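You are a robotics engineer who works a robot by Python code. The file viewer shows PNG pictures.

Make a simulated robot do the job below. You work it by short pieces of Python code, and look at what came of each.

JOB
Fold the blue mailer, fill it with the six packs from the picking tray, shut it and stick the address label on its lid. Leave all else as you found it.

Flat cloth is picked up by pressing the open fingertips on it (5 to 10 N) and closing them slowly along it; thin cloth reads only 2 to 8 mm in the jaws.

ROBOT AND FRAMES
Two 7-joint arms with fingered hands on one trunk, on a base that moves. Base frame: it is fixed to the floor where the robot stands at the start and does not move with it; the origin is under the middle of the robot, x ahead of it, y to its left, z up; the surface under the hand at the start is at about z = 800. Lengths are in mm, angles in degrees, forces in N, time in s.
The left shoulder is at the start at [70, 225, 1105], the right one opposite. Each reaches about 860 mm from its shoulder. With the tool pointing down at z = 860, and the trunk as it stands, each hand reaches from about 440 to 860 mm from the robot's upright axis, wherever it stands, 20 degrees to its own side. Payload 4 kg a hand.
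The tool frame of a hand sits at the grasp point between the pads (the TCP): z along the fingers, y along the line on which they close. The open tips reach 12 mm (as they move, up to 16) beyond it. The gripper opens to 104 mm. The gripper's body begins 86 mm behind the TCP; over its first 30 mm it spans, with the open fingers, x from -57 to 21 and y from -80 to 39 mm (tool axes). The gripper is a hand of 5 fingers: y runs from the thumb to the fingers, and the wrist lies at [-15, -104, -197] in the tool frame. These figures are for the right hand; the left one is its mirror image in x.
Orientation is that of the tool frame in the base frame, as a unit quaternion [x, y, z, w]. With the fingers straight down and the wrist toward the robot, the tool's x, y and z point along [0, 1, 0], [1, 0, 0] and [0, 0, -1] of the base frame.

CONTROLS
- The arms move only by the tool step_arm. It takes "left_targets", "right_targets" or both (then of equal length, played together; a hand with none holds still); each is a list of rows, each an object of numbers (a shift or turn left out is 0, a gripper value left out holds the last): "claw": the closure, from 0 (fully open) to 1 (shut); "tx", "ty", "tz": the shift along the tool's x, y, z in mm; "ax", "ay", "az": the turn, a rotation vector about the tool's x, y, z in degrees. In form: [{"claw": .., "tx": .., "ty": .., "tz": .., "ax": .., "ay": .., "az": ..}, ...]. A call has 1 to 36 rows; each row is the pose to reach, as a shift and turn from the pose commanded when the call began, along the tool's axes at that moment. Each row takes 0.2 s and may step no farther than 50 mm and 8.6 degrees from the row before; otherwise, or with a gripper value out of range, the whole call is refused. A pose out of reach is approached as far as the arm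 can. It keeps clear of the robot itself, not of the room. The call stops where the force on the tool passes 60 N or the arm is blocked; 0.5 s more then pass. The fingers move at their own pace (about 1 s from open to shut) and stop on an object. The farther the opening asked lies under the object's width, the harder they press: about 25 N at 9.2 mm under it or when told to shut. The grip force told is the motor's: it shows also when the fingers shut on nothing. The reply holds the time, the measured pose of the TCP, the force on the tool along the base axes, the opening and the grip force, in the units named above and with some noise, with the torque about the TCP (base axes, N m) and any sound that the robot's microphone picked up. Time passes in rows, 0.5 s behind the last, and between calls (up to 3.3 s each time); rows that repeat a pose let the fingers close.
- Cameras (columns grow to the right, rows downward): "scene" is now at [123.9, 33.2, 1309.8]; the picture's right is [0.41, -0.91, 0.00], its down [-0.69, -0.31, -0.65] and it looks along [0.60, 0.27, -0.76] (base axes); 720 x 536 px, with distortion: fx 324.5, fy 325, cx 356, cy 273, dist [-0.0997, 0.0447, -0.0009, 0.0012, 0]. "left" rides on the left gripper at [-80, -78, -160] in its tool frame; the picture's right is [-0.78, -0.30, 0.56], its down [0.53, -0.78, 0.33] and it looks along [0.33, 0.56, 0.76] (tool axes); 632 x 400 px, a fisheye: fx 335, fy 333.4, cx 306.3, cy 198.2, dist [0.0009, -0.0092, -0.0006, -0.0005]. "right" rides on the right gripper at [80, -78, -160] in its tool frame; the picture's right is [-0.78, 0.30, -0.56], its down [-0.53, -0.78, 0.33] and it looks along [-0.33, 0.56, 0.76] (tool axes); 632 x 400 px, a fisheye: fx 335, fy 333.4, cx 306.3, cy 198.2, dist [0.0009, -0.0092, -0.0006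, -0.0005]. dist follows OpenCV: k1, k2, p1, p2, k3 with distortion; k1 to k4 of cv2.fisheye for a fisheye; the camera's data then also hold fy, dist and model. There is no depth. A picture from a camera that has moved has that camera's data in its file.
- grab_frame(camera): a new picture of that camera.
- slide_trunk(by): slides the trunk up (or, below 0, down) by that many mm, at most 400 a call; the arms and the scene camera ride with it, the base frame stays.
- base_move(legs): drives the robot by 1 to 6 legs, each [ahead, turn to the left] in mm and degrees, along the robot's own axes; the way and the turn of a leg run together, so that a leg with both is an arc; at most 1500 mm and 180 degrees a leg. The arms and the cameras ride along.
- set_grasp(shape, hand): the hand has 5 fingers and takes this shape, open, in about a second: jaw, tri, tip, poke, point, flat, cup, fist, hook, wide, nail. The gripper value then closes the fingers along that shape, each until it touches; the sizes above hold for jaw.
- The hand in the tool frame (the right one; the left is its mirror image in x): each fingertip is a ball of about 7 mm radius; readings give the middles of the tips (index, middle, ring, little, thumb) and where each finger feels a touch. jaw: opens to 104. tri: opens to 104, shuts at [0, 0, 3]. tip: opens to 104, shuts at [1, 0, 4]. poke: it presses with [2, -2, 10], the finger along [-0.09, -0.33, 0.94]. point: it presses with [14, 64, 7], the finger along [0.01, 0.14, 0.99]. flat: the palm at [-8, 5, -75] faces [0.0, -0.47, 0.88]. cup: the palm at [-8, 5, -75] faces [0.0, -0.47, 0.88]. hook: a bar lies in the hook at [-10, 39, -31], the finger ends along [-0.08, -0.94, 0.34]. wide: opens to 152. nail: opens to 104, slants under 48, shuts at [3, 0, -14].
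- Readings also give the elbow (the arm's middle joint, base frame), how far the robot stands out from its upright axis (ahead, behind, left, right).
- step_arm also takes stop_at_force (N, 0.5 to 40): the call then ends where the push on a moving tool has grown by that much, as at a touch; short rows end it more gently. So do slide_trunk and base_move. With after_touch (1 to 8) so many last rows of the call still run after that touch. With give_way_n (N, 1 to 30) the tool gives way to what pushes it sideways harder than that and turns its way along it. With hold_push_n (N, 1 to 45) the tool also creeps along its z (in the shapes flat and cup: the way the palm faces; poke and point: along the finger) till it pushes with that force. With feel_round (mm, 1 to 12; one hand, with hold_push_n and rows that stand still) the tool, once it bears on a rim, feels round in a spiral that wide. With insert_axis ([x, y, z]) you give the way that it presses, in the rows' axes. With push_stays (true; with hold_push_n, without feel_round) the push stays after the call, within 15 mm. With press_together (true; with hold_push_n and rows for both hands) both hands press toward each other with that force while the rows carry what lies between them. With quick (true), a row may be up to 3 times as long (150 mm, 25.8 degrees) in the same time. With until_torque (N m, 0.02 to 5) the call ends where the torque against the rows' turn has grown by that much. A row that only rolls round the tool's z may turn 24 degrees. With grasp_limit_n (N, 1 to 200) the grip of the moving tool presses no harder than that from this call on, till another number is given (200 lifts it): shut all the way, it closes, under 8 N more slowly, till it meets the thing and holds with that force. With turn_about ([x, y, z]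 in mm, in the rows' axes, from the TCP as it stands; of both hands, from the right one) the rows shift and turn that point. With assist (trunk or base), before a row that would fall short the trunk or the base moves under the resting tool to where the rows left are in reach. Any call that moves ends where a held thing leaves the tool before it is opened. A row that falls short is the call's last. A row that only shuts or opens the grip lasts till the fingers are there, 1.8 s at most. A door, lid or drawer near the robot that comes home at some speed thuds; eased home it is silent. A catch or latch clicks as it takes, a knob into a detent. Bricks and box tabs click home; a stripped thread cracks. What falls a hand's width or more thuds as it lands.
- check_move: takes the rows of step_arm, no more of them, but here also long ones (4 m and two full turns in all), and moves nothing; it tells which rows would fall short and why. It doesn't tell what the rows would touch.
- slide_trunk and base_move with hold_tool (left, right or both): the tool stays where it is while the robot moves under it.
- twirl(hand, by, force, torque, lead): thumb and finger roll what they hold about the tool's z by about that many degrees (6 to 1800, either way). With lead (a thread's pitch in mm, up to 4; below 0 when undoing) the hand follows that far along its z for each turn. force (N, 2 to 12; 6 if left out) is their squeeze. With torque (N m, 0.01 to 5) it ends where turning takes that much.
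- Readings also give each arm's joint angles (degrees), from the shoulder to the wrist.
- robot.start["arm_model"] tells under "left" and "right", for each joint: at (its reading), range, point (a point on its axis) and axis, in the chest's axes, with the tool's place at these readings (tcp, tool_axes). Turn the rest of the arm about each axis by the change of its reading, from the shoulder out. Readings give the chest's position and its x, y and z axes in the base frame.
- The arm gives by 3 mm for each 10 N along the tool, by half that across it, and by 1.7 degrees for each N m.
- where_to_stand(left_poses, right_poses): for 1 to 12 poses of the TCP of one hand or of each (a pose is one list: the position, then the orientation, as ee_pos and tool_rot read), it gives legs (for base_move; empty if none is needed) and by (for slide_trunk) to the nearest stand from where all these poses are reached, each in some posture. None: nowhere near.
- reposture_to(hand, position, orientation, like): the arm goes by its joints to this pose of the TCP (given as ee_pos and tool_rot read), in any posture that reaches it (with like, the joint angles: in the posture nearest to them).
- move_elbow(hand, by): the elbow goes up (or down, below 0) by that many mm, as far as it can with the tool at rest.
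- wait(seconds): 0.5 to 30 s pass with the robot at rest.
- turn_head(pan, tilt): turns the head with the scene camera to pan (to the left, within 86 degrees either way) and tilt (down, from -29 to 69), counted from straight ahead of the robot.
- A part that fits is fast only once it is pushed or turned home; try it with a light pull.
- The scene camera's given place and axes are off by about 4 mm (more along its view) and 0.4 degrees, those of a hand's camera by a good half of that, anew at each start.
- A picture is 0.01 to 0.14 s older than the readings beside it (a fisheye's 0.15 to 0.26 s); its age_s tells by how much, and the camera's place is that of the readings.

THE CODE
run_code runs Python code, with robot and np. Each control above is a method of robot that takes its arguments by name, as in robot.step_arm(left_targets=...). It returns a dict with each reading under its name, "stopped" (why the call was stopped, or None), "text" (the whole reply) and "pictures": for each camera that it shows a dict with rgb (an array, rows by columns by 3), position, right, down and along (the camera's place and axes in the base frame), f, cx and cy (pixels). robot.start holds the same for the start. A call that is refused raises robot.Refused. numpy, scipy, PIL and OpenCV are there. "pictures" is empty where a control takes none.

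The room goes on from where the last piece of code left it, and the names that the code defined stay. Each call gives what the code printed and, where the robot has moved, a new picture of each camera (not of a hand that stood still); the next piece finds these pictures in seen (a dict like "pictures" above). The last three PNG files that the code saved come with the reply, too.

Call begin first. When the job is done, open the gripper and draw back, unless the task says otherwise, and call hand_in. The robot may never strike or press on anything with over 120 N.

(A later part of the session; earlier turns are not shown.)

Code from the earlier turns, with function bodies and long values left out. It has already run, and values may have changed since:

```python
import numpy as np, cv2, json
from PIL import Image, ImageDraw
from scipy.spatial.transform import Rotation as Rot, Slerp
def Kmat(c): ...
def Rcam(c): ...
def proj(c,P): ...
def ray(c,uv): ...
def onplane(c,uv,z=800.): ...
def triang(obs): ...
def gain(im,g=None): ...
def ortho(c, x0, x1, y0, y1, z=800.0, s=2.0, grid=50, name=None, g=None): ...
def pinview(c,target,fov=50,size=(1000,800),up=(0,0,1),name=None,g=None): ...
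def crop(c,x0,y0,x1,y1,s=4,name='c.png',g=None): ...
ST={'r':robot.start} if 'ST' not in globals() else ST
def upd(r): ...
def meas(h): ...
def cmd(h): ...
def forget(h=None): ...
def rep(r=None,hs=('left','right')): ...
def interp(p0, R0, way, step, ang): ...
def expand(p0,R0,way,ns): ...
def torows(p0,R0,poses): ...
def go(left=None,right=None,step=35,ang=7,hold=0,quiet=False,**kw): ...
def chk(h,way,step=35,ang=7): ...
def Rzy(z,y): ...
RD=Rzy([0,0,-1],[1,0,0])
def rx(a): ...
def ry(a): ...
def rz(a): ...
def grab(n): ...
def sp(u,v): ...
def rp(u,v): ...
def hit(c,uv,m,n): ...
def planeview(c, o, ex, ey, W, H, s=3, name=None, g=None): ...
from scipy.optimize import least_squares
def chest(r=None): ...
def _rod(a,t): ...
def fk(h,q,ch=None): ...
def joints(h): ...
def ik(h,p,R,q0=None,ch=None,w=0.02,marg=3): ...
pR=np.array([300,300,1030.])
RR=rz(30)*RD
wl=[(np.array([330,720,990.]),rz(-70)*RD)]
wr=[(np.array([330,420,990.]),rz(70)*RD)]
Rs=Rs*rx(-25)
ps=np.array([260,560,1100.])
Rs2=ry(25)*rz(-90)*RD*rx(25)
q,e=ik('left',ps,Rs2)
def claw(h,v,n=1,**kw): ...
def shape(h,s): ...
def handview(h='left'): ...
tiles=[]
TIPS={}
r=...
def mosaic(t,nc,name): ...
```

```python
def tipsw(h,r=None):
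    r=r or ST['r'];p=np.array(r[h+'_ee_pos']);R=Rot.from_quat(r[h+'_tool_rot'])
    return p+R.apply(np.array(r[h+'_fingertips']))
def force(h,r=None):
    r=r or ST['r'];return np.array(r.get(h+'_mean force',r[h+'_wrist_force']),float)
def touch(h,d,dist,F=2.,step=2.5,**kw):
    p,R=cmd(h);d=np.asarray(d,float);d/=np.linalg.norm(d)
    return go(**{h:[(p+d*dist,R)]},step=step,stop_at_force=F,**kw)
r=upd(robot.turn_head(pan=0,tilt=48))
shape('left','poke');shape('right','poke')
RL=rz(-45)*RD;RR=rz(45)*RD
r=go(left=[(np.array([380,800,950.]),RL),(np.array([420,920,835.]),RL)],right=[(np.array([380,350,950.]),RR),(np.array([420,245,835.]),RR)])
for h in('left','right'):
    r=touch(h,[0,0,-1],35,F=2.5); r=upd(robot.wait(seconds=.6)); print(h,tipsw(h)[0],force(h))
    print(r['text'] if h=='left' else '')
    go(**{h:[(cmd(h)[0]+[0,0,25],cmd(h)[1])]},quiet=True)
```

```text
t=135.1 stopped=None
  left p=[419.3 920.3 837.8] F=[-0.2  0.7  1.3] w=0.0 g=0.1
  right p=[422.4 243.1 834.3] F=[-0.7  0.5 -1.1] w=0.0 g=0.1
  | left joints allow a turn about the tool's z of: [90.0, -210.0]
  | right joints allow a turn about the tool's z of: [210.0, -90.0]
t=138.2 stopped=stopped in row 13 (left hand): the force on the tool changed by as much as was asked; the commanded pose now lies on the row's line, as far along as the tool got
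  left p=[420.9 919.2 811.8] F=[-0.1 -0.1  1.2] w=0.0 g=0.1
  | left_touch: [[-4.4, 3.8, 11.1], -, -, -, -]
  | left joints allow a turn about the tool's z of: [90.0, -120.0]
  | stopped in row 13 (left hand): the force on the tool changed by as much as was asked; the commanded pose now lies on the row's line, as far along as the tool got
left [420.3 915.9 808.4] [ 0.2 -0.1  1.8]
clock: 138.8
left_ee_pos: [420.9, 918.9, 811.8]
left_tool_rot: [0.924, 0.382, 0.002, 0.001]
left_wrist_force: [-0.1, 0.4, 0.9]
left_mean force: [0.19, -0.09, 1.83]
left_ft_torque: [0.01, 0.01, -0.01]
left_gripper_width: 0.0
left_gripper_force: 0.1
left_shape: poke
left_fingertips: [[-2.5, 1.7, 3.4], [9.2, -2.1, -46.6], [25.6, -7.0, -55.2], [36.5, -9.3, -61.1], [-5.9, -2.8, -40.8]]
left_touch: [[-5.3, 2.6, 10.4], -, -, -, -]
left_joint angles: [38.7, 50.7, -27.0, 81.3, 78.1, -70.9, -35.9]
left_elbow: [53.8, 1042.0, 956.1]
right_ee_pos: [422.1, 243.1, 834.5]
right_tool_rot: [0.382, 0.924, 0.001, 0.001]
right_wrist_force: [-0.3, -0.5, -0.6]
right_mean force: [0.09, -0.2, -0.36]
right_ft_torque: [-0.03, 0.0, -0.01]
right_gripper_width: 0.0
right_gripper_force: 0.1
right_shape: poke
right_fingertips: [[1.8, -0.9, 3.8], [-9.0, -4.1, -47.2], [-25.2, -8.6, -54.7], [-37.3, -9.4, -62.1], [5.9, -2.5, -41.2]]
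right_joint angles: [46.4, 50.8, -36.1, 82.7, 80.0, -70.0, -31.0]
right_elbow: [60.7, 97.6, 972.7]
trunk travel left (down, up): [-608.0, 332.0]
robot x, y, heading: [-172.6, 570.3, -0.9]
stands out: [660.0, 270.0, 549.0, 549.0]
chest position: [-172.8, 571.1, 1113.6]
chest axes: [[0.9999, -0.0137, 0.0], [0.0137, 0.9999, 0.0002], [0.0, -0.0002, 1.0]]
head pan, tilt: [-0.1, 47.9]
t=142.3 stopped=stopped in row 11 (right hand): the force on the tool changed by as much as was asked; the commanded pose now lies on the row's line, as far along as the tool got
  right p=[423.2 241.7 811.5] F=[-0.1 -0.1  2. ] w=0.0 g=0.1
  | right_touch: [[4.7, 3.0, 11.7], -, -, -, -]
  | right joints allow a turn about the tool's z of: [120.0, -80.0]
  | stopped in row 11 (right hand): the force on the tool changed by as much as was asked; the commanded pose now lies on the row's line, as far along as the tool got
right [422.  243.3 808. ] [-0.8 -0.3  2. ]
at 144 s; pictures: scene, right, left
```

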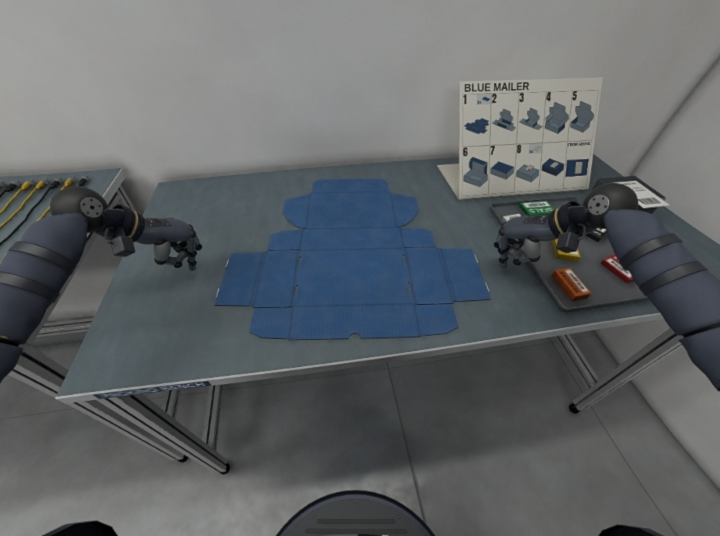

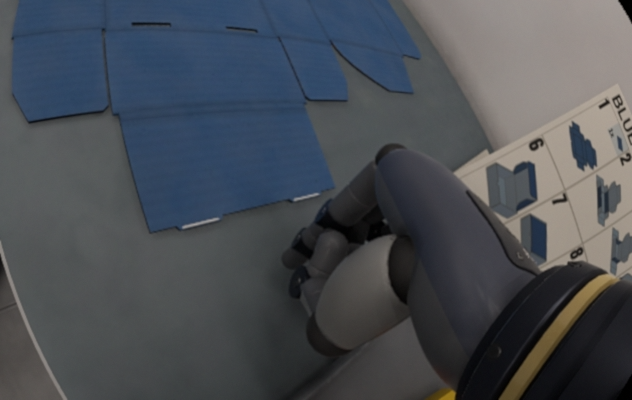

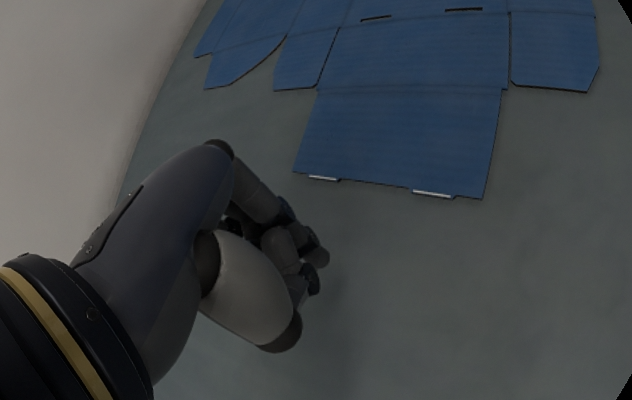

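```python
TZ=800.3
go(left=[(np.array([400,940,880.]),RL)],quiet=True);shape('left','flat')
Rf=rz(-50)*ry(-32)*RD
pf=np.array([330,870,800.])
M=Rf.as_matrix()
body=np.array([[10,106,-19],[-40,56,-47],[54,76,-36],[-8,5,-75],[15,-104,-197],[-80,-78,-160],[0,-60,-135]])
print(pf+Rf.apply(body))
q,e=ik('left',pf,Rf);print(q,e,fk('left',q)[2][3:6])
```

```text
[[ 389.   815.3  872.3]
 [ 313.9  827.   869.5]
 [ 400.5  870.   870.8]
 [ 301.1  892.1  866.3]
 [ 217.7 1027.2  912. ]
 [ 171.7  934.2  894.4]
 [ 251.3  963.8  882.7]]
[ -3.1  41.7   9.5 100.1  99.2 -58.  -61.6] 0.03669469562444043 [[ -90.1 1016.9  868.7]
 [  10.3 1029.6  872.7]
 [ 217.5 1027.6  912. ]]
at 145 s; pictures: scene, left
```

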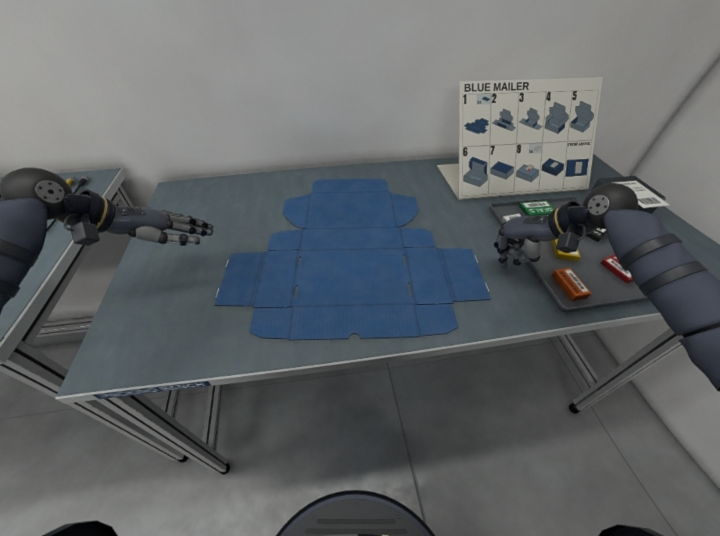

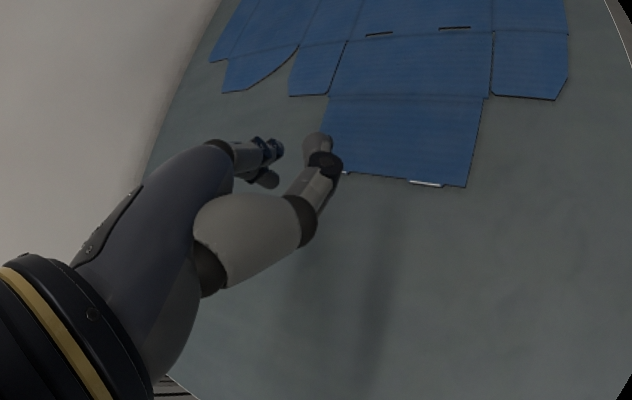

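```python
r=go(left=[(np.array([370,880,830.]),Rf),(np.array([370,880,780.]),Rf)],step=20,hold=3)
print(r['left_elbow'])
cl=grab('left');print(cl['position'])
pinview(cl,[380,720,800],fov=70,size=(1500,700),name='a.png');
```

```text
t=147.9 stopped=None
  left p=[370.  880.5 779.8] F=[-0.5 -0.4  0.8] w=0.0 g=0.1
  | left_mean force: [-0.18, -0.5, -0.28]
  | right_mean force: [-0.05, -0.36, 0.37]
  | left joints allow a turn about the tool's z of: [130.0, -30.0]
[-55.5, 1030.5, 884.5]
[211.  945.6 873.4]
at 148 s; pictures: scene, left, a.png
```

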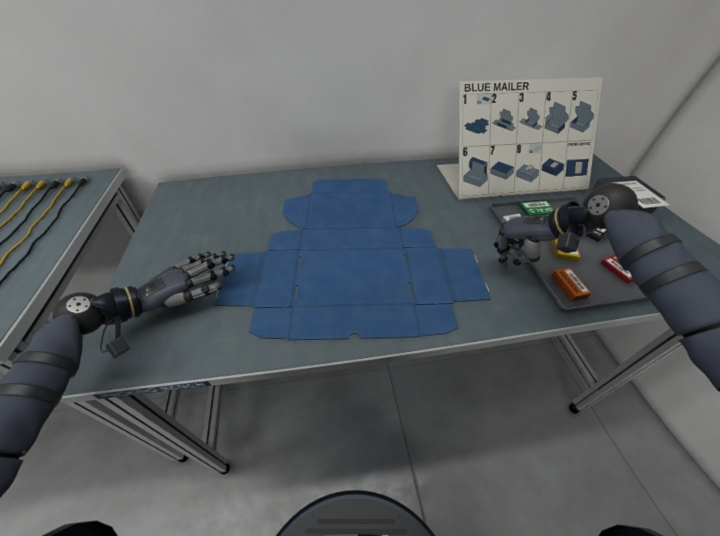

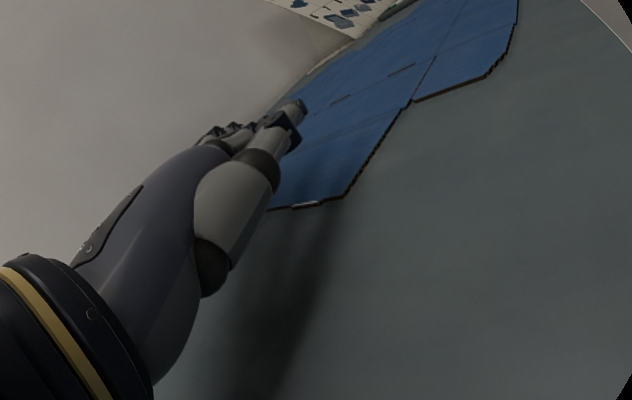

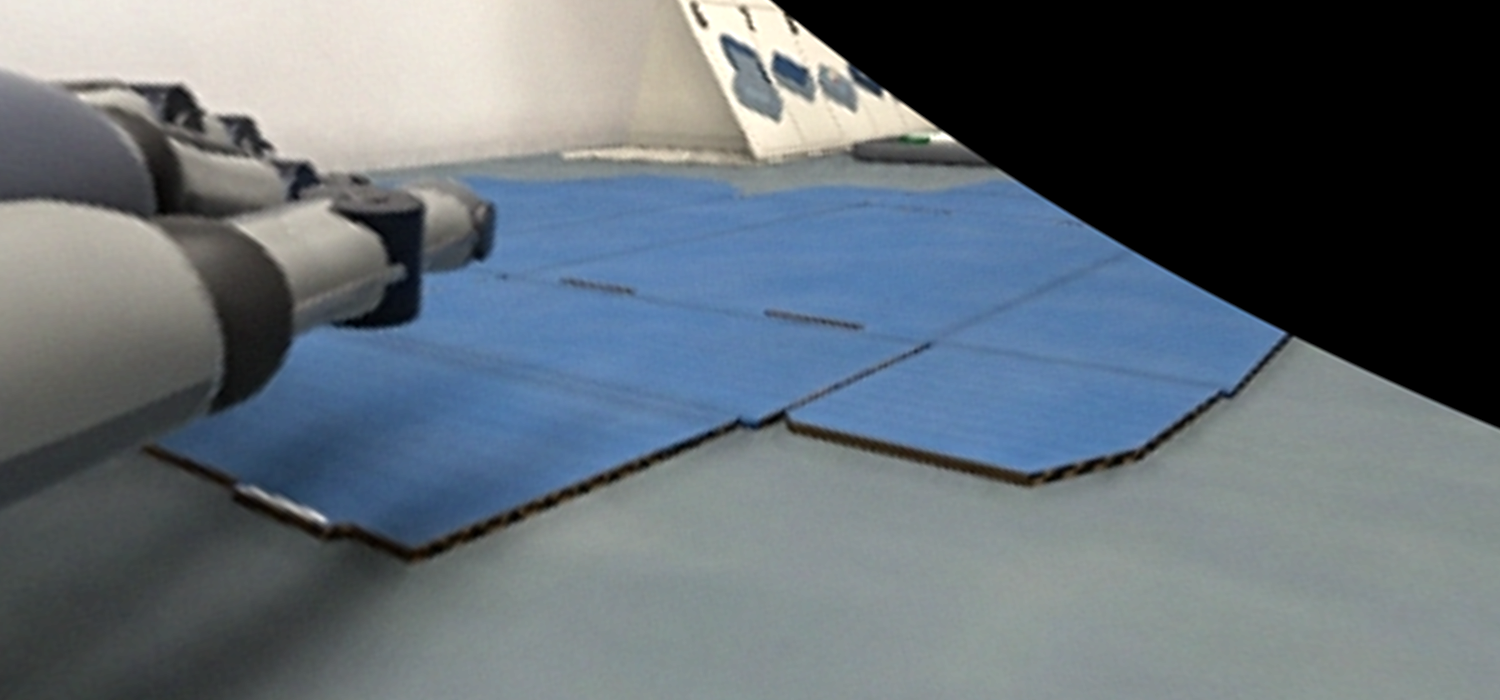

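```python
r=go(left=[(np.array([370,880,860.]),Rf),(np.array([400,860,920.]),RL)],quiet=True)
shape('left','jaw')
r=go(left=[(np.array([480,700,900.]),rz(-90)*RD)],right=[(np.array([480,430,900.]),rz(70)*RD)],hold=3)
S2={k:grab(k) for k in ('scene','left','right')}
print(S2['left']['position'],S2['right']['position'])
ortho(S2['right'],250,600,270,720,z=803.3,s=2.6,grid=25,name='a.png')
ortho(S2['left'],250,600,420,870,z=803.3,s=2.6,grid=25,name='b.png');
```

```text
t=153.1 stopped=None
  left p=[477.5 700.5 898.4] F=[ 0.1  0.5 -0.3] w=96.2 g=0.1
  right p=[477.6 430.  896.5] F=[-0.5  0.1 -0.2] w=0.0 g=0.0
  | left_mean force: [0.28, -0.25, 0.14]
  | right_mean force: [0.16, 0.42, 0.08]
  | left joints allow a turn about the tool's z of: [20.0, -200.0]
  | right joints allow a turn about the tool's z of: [180.0, -40.0]
[ 398.   778.5 1058.5] [ 377.6  384.3 1059.3]
at 153 s; pictures: scene, right, left, a.png, b.png
```

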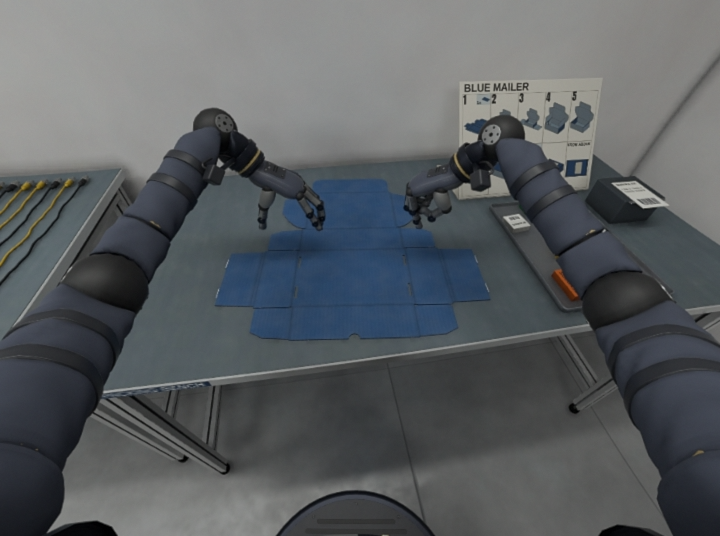

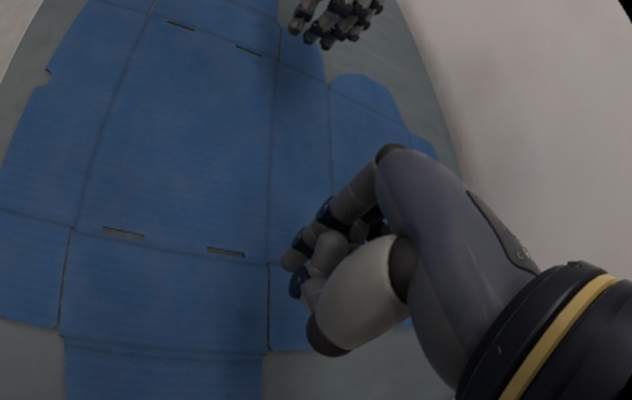

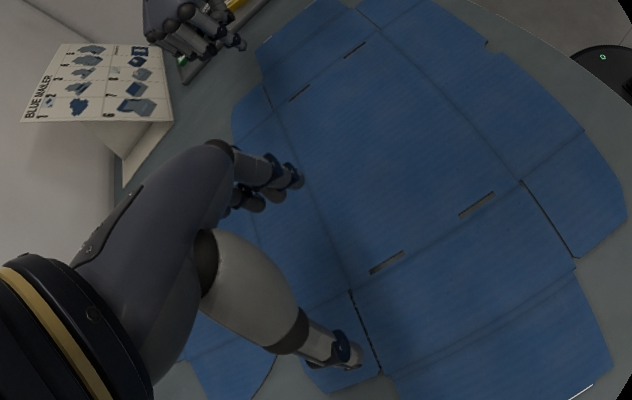

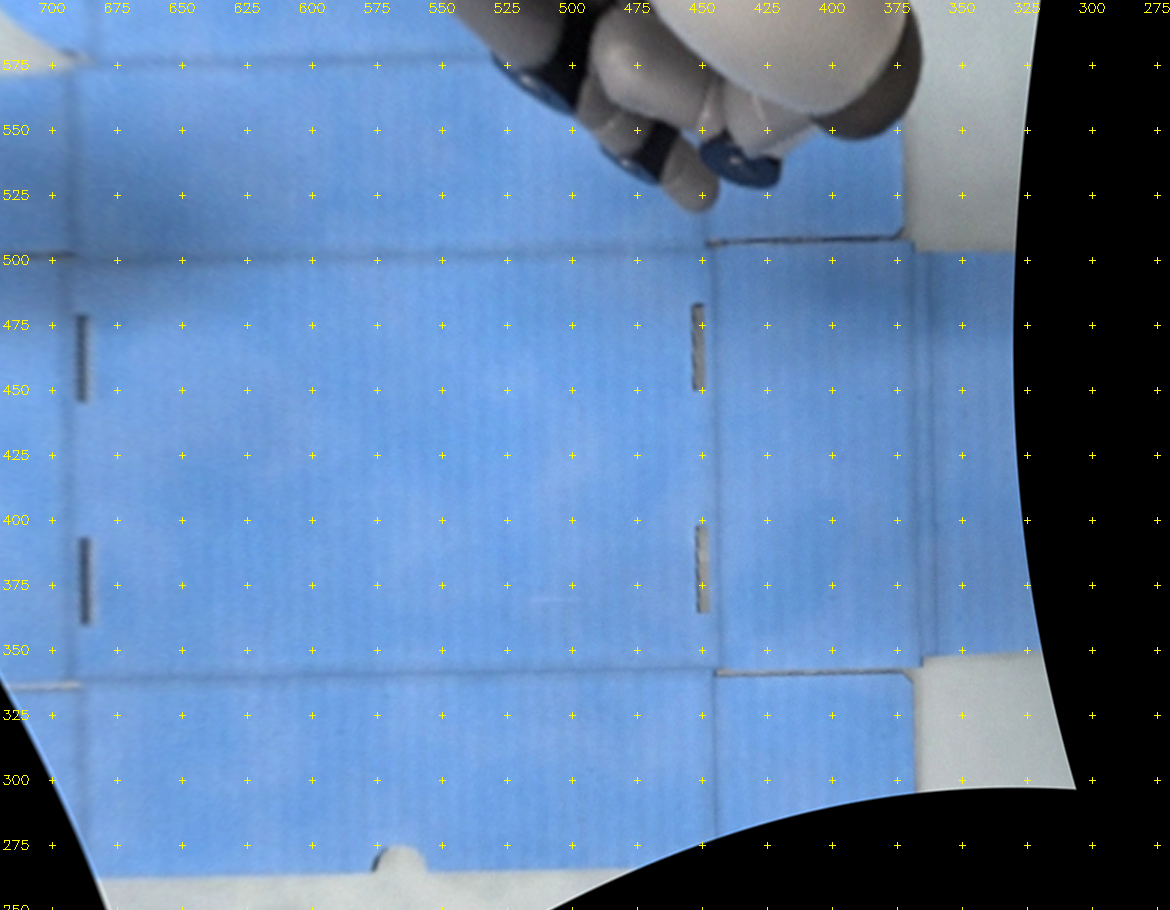

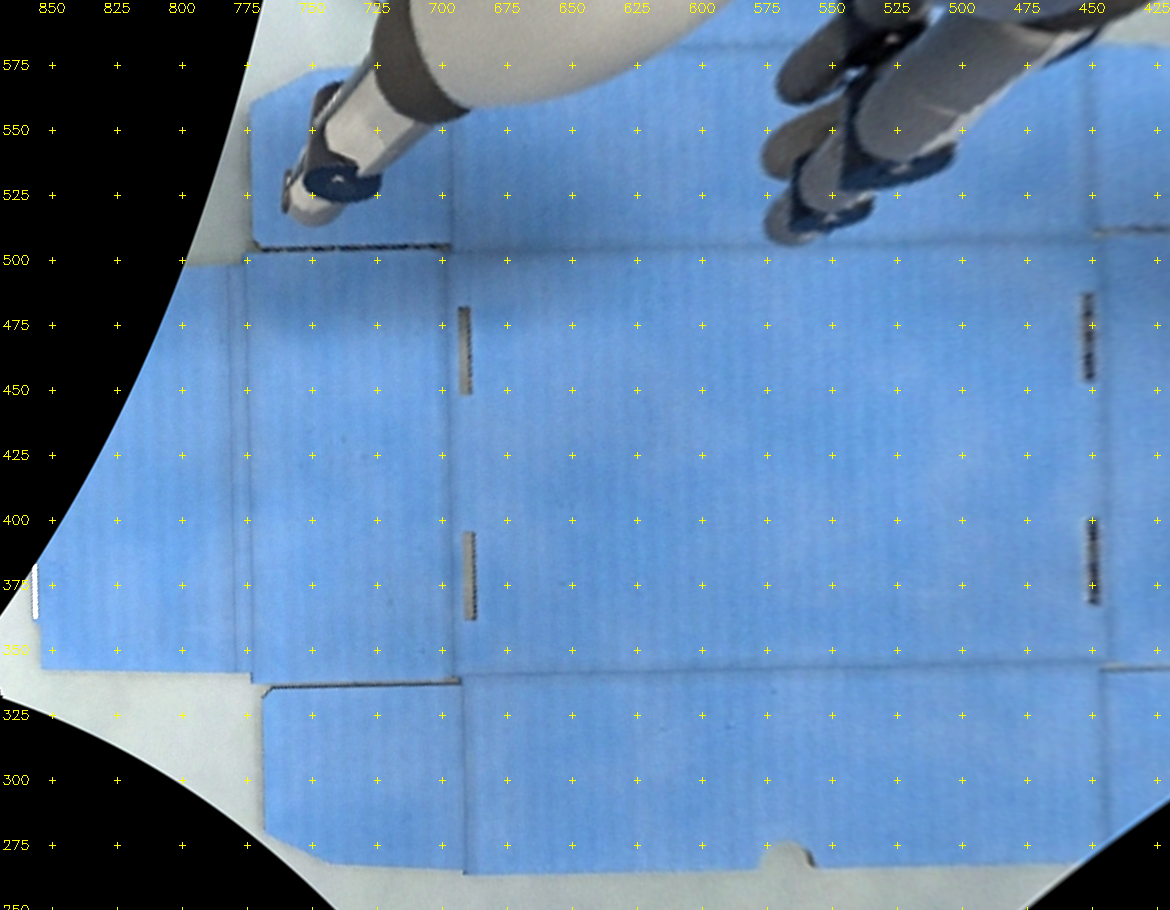

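```python
lib4=r'''
BOX=dict(x=422.5,y=570.,yaw=0.9) if 'BOX' not in globals() else BOX
ANG=dict(F=0,B=0,eFL=0,eFR=0,eBL=0,eBR=0,sL=0,sR=0,pL=0,pR=0,iL=0,iR=0,lid=0,dL=0,dR=0,T=0) if 'ANG' not in globals() else ANG
def Tm(R=None,t=(0,0,0)):
    T=np.eye(4)
    if R is not None:T[:3,:3]=R.as_matrix()
    T[:3,3]=t;return T
def hingeT(pt,ax,a):
    R=Rot.from_rotvec(np.radians(a)*np.asarray(ax,float));pt=np.asarray(pt,float)
    return Tm(R,pt-R.apply(pt))
HZ=1.5
def boxT(b=None):
    b=b or BOX
    return Tm(rz(b['yaw'])*ry(b.get('pitch',0))*rx(b.get('roll',0)),(b['x'],b['y'],TZ+b.get('dz',0)))
def W(u,v,w=0.,b=None): return (boxT(b)@[u,v,w,1.])[:3]
def toB(p,b=None):
    p=np.asarray(p,float);T=np.linalg.inv(boxT(b));return p@T[:3,:3].T+T[:3,3]
def RB(): return rz(BOX['yaw'])
def panels(A=None,b=None):
    A={**ANG,**(A or {})};T0=boxT(b);P={}
    P['base']=(T0,[(-80.7,-126),(80.7,-126),(80.7,126),(-80.7,126)])
    TF=T0@hingeT((-80.7,0,HZ),(0,1,0),A['F']);P['F']=(TF,[(-80.7,-122.7),(-157.7,-122.7),(-157.7,-10),(-150,-7),(-147.7,0),(-150,7),(-157.7,10),(-157.7,122.7),(-80.7,122.7)])
    TB=T0@hingeT((80.7,0,HZ),(0,-1,0),A['B']);P['B']=(TB,[(80.7,-122.7),(158.5,-122.7),(158.5,122.7),(80.7,122.7)])
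    TL=TB@hingeT((158.5,0,HZ),(0,-1,0),A['lid']);P['lid']=(TL,[(158.5,-114),(316,-114),(316,114),(158.5,114)])
    P['T']=(TL@hingeT((316,0,HZ),(0,-1,0),A['T']),[(316,-108),(368,-108),(381,-103),(386,-90),(386,90),(381,103),(368,108),(316,108)])
    for s,n in((1,'L'),(-1,'R')):
        m=lambda pts:[(a,s*c) for a,c in pts]
        e=[(83.5,122.7),(83.5,197),(86.5,200),(141,200),(153,175),(156,122.7)]
        P['eF'+n]=(TF@hingeT((0,s*122.7,HZ),(s,0,0),A['eF'+n]),m([(-a,c) for a,c in e]))
        P['eB'+n]=(TB@hingeT((0,s*122.7,HZ),(s,0,0),A['eB'+n]),m(e))
        Ts=T0@hingeT((0,s*126,HZ),(s,0,0),A['s'+n]);P['s'+n]=(Ts,m([(-82,126),(-82,203.5),(82,203.5),(82,126)]))
        Tp=Ts@hingeT((0,s*203.5,HZ),(s,0,0),A['p'+n]);P['p'+n]=(Tp,m([(-78,203.5),(-78,209.8),(78,209.8),(78,203.5)]))
        P['i'+n]=(Tp@hingeT((0,s*209.8,HZ),(s,0,0),A['i'+n]),m([(-78,209.8),(-76,284.5),(-58,284.5),(-56,287.5),(-31,287.5),(-29,284.5),(29,284.5),(31,287.5),(56,287.5),(58,284.5),(76,284.5),(78,209.8)]))
        P['d'+n]=(TL@hingeT((0,s*114,HZ),(s,0,0),A['d'+n]),m([(160,114),(163,130),(180,151),(203,169),(228,181),(288,181),(309,114)]))
    return P
def ppt(name,u,v,w=1.5,A=None,b=None):
    return (panels(A,b)[name][0]@[u,v,w,1.])[:3]
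def overlay(c,A=None,b=None,name=None,s=1,box=None,only=None,g=None,w=1.5):
    im=gain(c['rgb'],g);x0=y0=0
    if box: x0,y0,x1,y1=box;im=im[y0:y1,x0:x1]
    im=np.ascontiguousarray(cv2.resize(im,None,fx=s,fy=s,interpolation=cv2.INTER_CUBIC))
    for k,(T,pl) in panels(A,b).items():
        if only and k not in only: continue
        Q=np.array([(T@[u,v,w,1])[:3] for u,v in pl]);Q=np.vstack([Q,Q[:1]])
        D=np.vstack([np.linspace(Q[i],Q[i+1],max(2,int(np.linalg.norm(Q[i+1]-Q[i])/4))) for i in range(len(pl))])
        for u,v in (proj(c,D)-[x0,y0]+.5)*s-.5:
            if 0<=u<im.shape[1] and 0<=v<im.shape[0]: cv2.circle(im,(int(round(u)),int(round(v))),1,(255,60,60) if k[0] not in 'ed' else (255,255,0),-1)
    if name: Image.fromarray(im).save(name)
    return im
def pose_for(tip_tool,target,R): return np.asarray(target,float)-R.apply(tip_tool)
def tiptool(h,i): return np.array(ST['r'][h+'_fingertips'][i],float)
'''
open('lib4.py','w').write(lib4); exec(lib4)
overlay(S2['scene'],name='a.png',s=4,box=(200,160,510,360))
Rh=RB()*rz(-90)*RD
r=go(left=[(W(35,118,25),Rh,0.05)],right=[(np.array([330,440,900.]),rz(20)*RD)])
r=touch('left',[0,0,-1],20,F=3)
r=go(left=[cmd('left')],hold=5,hold_push_n=10,push_stays=True)
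print(toB(tipsw('left')))
```

```text
t=157.5 stopped=None
  left p=[454.8 689.5 826.6] F=[-0.8 -1.1 -0.7] w=94.8 g=0.1
  right p=[327.8 442.2 900.3] F=[ 0.3 -0.3 -0.4] w=0.0 g=0.0
  | left joints allow a turn about the tool's z of: [40.0, -150.0]
  | right joints allow a turn about the tool's z of: [120.0, -210.0]
t=159.3 stopped=stopped in row 7 (left hand): the force on the tool changed by as much as was asked; the commanded pose now lies on the row's line, as far along as the tool got
  left p=[455.3 689.  815.4] F=[-0.5 -0.5  2. ] w=95.5 g=0.1
  | left_touch: [-, [9.2, 58.4, 12.0], -, -, -]
  | left joints allow a turn about the tool's z of: [40.0, -150.0]
  | stopped in row 7 (left hand): the force on the tool changed by as much as was asked; the commanded pose now lies on the row's line, as far along as the tool got
t=160.7 stopped=None
  left p=[455.1 689.7 812.3] F=[-1.4  0.5 10.8] w=93.5 g=0.1
  | left_mean force: [-0.65, 0.77, 7.28]
  | left_still pressing with: 10
  | left_touch: [-, [7.6, 59.6, 11.4], -, -, [0.5, -57.9, 9.8]]
  | right_mean force: [-0.03, 0.24, 0.01]
  | left joints allow a turn about the tool's z of: [40.0, -150.0]
[[ 28.7  62.8   8.9]
 [ 45.4  62.7   9.7]
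 [ 61.2  62.5  11.5]
 [ 76.7  64.3  31.1]
 [ 34.5 177.4   9.8]]
at 161 s; pictures: scene, right, left, a.png
```

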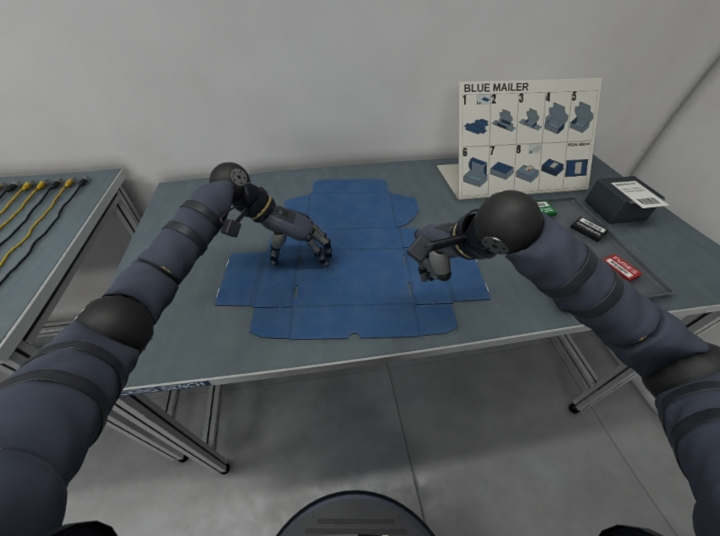

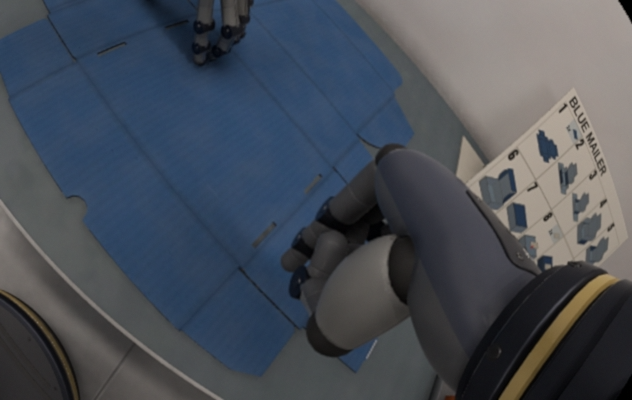

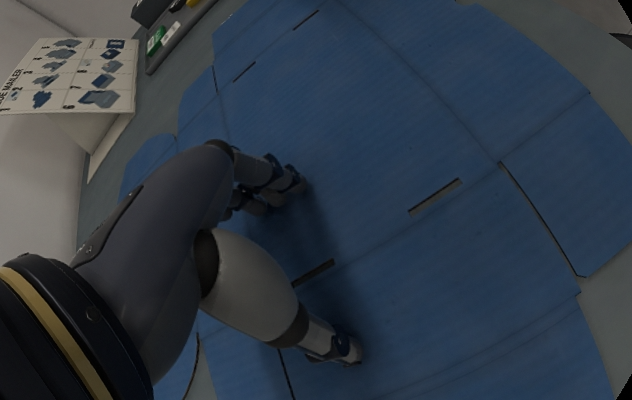

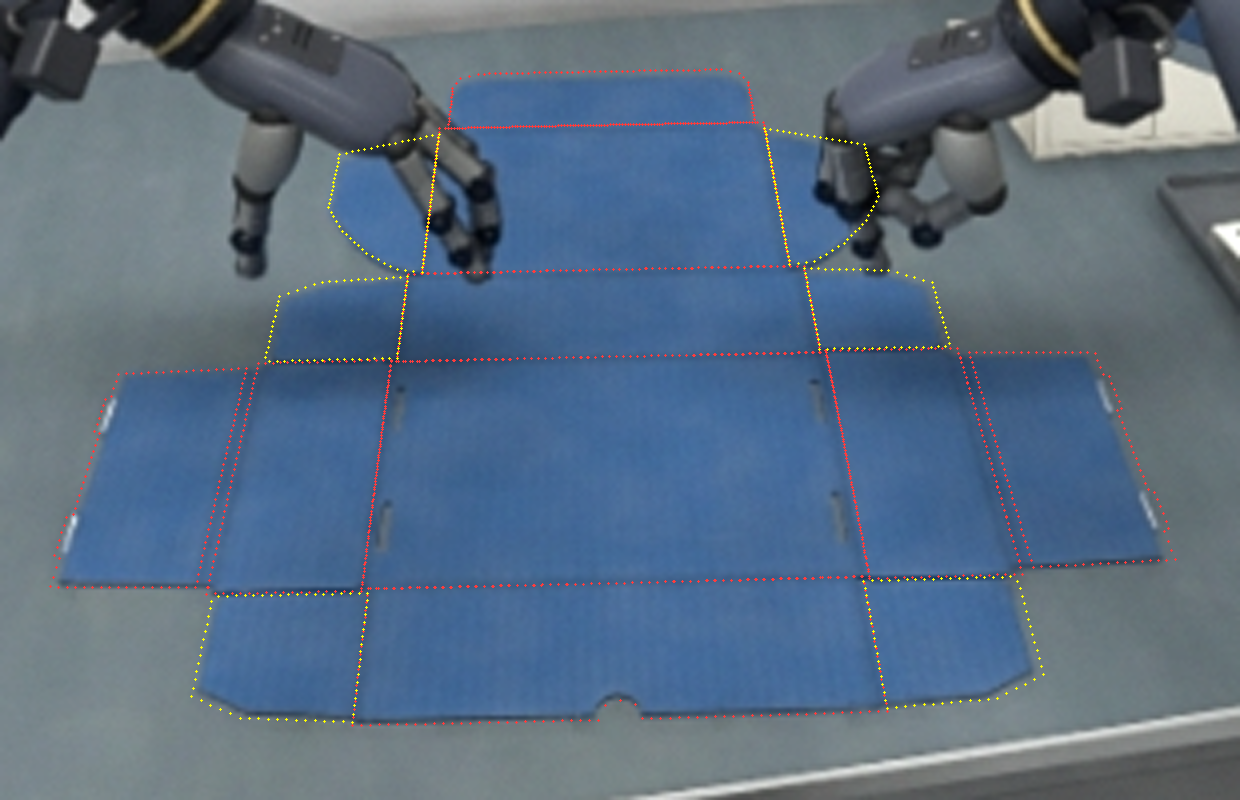

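```python
def corr(c,x):
    c=dict(c);Rm=Rcam(c);Rn=Rot.from_rotvec(np.radians(x[3:6])).as_matrix()@Rm
    c['position']=np.asarray(c['position'])+Rm.T@x[:3];c['right'],c['down'],c['along']=Rn;c['fixed']=True;return c
uv=np.array([(400,408),(384,526),(818,401),(839,517),(107,415),(69,533),(1104,396),(1149,510),(618,696),(600,74)])
uv=(uv+.5)/4-.5+[200,160]
Pb=[(43,119.7),(-43,119.7),(43,-119.7),(-43,-119.7),(43.5,285.5),(-43.5,285.5),(43.5,-285.5),(-43.5,-285.5),(-147.7,0),(386,-8)]
Pw=np.array([W(u,v,2.5) for u,v in Pb])
wt=np.ones((10,2));wt[9,0]=0
f=lambda x: np.r_[((proj(corr(S2['scene'],x),Pw)-uv)*wt).ravel()/0.5,x[:3]/[4,4,7],x[3:]/0.4]
s=least_squares(f,np.zeros(6));XS=s.x;print(np.round(XS,2).tolist(),s.fun[:20]*.5)
XC={'scene':XS,'left':np.zeros(6),'right':np.zeros(6)}
def grab(n):
    return corr(robot.grab_frame(camera=n)['pictures'][n],XC[n])
shape('right','nail');claw('right',0.58,n=5)
tt=tiptool('right',4);print(ST['r']['right_fingertips'])
Rn=RB()*ry(-5)*RD
r=go(right=[(pose_for(tt,W(-176,-35,50),Rn),Rn),(pose_for(tt,W(-176,-35,16),Rn),Rn)],hold=2)
print(toB(tipsw('right'))[[0,4]])
r=touch('right',[0,0,-1],15,F=2,step=1.5);print(toB(tipsw('right'))[[0,4]])
```

```text
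[-0.44, -0.4, -10.26, -0.03, -0.1, 0.16] [-0.7  0.  -0.3  0.3  0.4 -0.2  0.5  0.1  0.3 -0.4  0.1  0.1 -0.  -0.4 -0.2  0.2 -0.1  0.1  0.   0.2]
[[0.5, 29.5, -14.1], [-9.0, -4.1, -47.2], [-24.1, -6.9, -54.9], [-36.6, -8.1, -61.8], [1.6, -30.0, -15.3]]
t=166.3 stopped=None
  right p=[275.4 534.2 803.7] F=[ 0.4  0.4 -0.1] w=43.0 g=0.1
  | left_mean force: [-0.37, 1.84, 9.63]
  | left_still pressing with: 10
  | left_touch: [-, [7.7, 59.0, 10.7], -, -, [0.4, -57.8, 8.6]]
  | right_mean force: [0.2, 0.38, -0.5]
  | right joints allow a turn about the tool's z of: [20.0, -260.0]
[[-119.5  -33.1   20. ]
 [-178.9  -31.8   16. ]]
t=168.3 stopped=stopped in row 8 (right hand): the force on the tool changed by as much as was asked; the commanded pose now lies on the row's line, as far along as the tool got
  right p=[277.6 533.7 796.9] F=[-0.3 -0.2  1.5] w=43.0 g=0.0
  | left_still pressing with: 10
  | left_touch: [-, [7.8, 60.3, 11.3], -, -, [-2.0, -56.7, 8.6]]
  | right_touch: [-, -, -, -, [-2.5, -32.7, -6.3]]
  | right joints allow a turn about the tool's z of: [20.0, -260.0]
  | stopped in row 8 (right hand): the force on the tool changed by as much as was asked; the commanded pose now lies on the row's line, as far along as the tool got
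[[-117.3  -33.5   13.2]
 [-176.7  -32.4    9.3]]
at 168 s; pictures: scene, right
```

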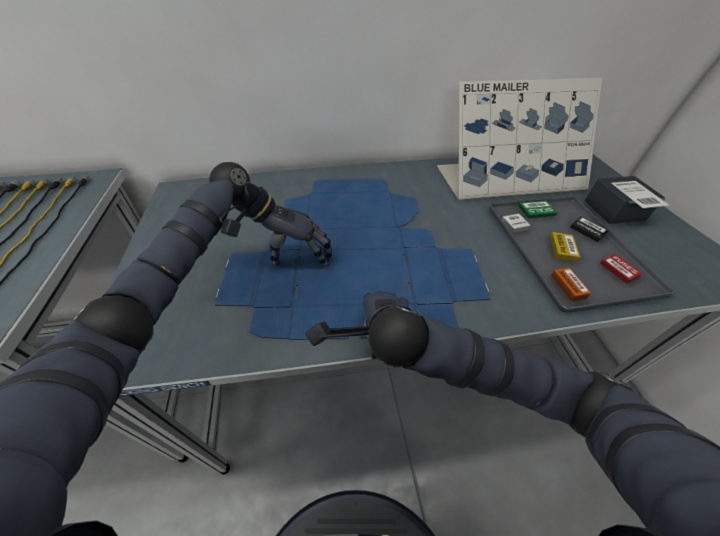

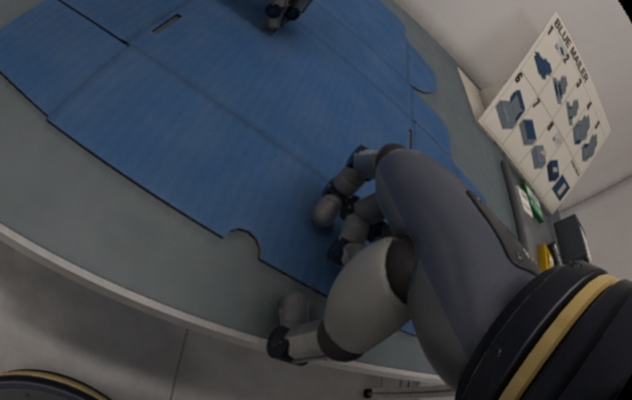

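```python
def slide(h,d,dist,n,push=2.,Fmax=7,tip=4,step=1.5):
    d=np.asarray(d,float)
    for i in range(n):
        p,R=cmd(h)
        r=go(**{h:[(p+d*dist,R)]},step=step,hold=2,hold_push_n=push,quiet=True)
        F=force(h);print(i,toB(tipsw(h))[[0,4]].ravel(),'F',F,r.get(h+'_touch'))
        if -(F@d)>Fmax or r['stopped']: break
    return r
U=RB().apply([1,0,0]);V=RB().apply([0,1,0]);Z=np.array([0,0,1.])
r=slide('right',U,4,5)
crop(grab('right'),200,170,420,390,s=4,name='a.png')
```

```text
0 [-114.6  -34.2   12.8 -174.   -33.1    8.9] F [-1.  -0.2  2. ] [None, None, None, None, [-2.7, -33.4, -7.6]]
1 [-109.9  -33.6   11.8 -168.3  -32.9    8.1] F [-0.5 -0.1  1.1] [None, None, None, None, [-3.0, -32.4, -6.9]]
2 [-106.   -32.9   11.2 -165.   -32.5    6.9] F [-1.2  0.4  1.1] [None, None, None, None, [-1.9, -29.6, -7.0]]
3 [-102.2  -34.7   11.9 -161.7  -33.6    6.4] F [-6.1 -1.9  2.2] [None, None, None, None, [-0.8, -26.1, -6.8]]
4 [ -99.2  -33.8   11.7 -157.2  -32.6    6.7] F [-6.4 -2.1  0.5] [None, None, None, None, [-2.5, -24.2, -6.8]]
at 178 s; pictures: scene, right, a.png
```

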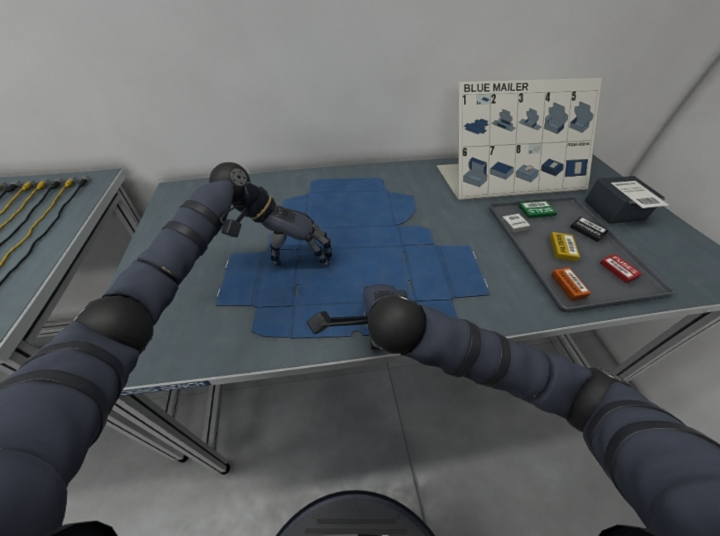

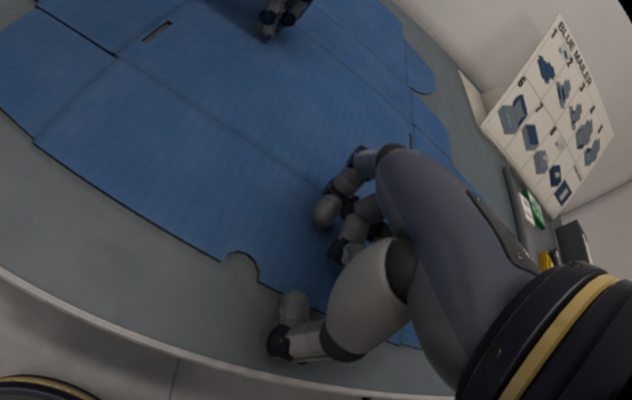

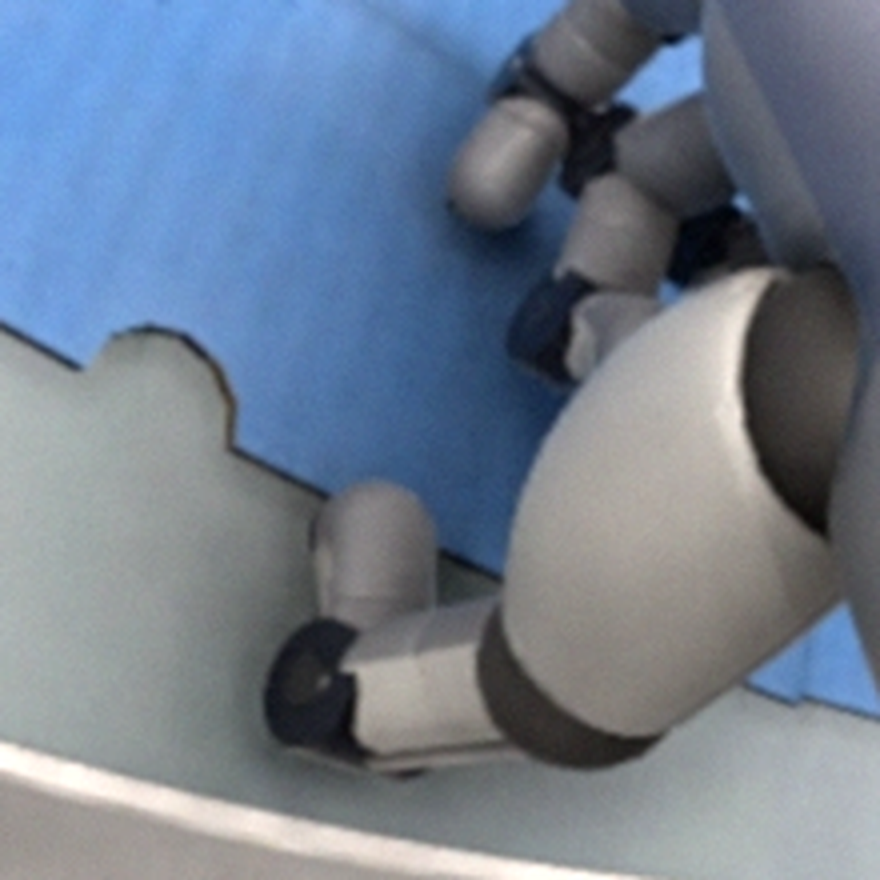

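```python
r=go(left=[cmd('left')],hold=4,hold_push_n=20,push_stays=True,quiet=True)
print(force('left'),force('right'))
tiles=[]
for i in range(6):
    p,R=cmd('right')
    r=go(right=[(p+U*(1.5 if i==0 else 0.6)+Z*(0 if i==0 else 2.5),R)],step=1.5,hold=3,quiet=True)
    print(i,toB(tipsw('right'))[[0,4]].ravel(),'F',force('right'),force('left'),r.get('right_touch'))
    c=grab('right');tiles.append(cv2.resize(gain(c['rgb'][170:390,170:390]),None,fx=2,fy=2,interpolation=cv2.INTER_CUBIC))
mosaic(tiles,3,'a.png')
```

```text
[ 2.   0.3 17.5] [-3.  -1.1  0.2]
0 [ -98.8  -35.2   12.1 -158.2  -35.3    7.8] F [-5.1 -0.4  0.6] [ 1.8  0.5 19.6] [None, None, None, None, [-1.3, -24.9, -6.5]]
1 [ -98.2  -34.5   14.9 -157.6  -34.6   10.6] F [-4.3 -0.7 -0.6] [ 1.6  0.5 19.6] [None, None, None, None, [-1.5, -25.0, -6.3]]
2 [ -98.5  -34.5   16.1 -157.9  -34.5   11.8] F [-7.  -1.8 -0.9] [ 1.3  0.7 19.4] [None, None, None, None, [-2.6, -25.1, -6.4]]
3 [ -97.2  -34.4   19.7 -156.6  -34.5   15.4] F [-8.3 -2.1 -1.3] [ 3.  -0.1 18.6] [None, None, None, None, [-2.0, -24.7, -6.4]]
4 [ -96.6  -34.    22.1 -155.   -33.6   18.2] F [-8.7 -2.5 -0.7] [ 2.9  0.3 18.6] [None, None, None, None, [-1.8, -24.2, -6.9]]
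5 [ -96.7  -36.2   23.  -156.1  -35.8   18.2] F [-8.3 -2.5 -0.8] [ 2.9  0.6 19. ] [None, None, None, None, [-1.6, -24.0, -6.9]]
at 189 s; pictures: scene, right, a.png
```

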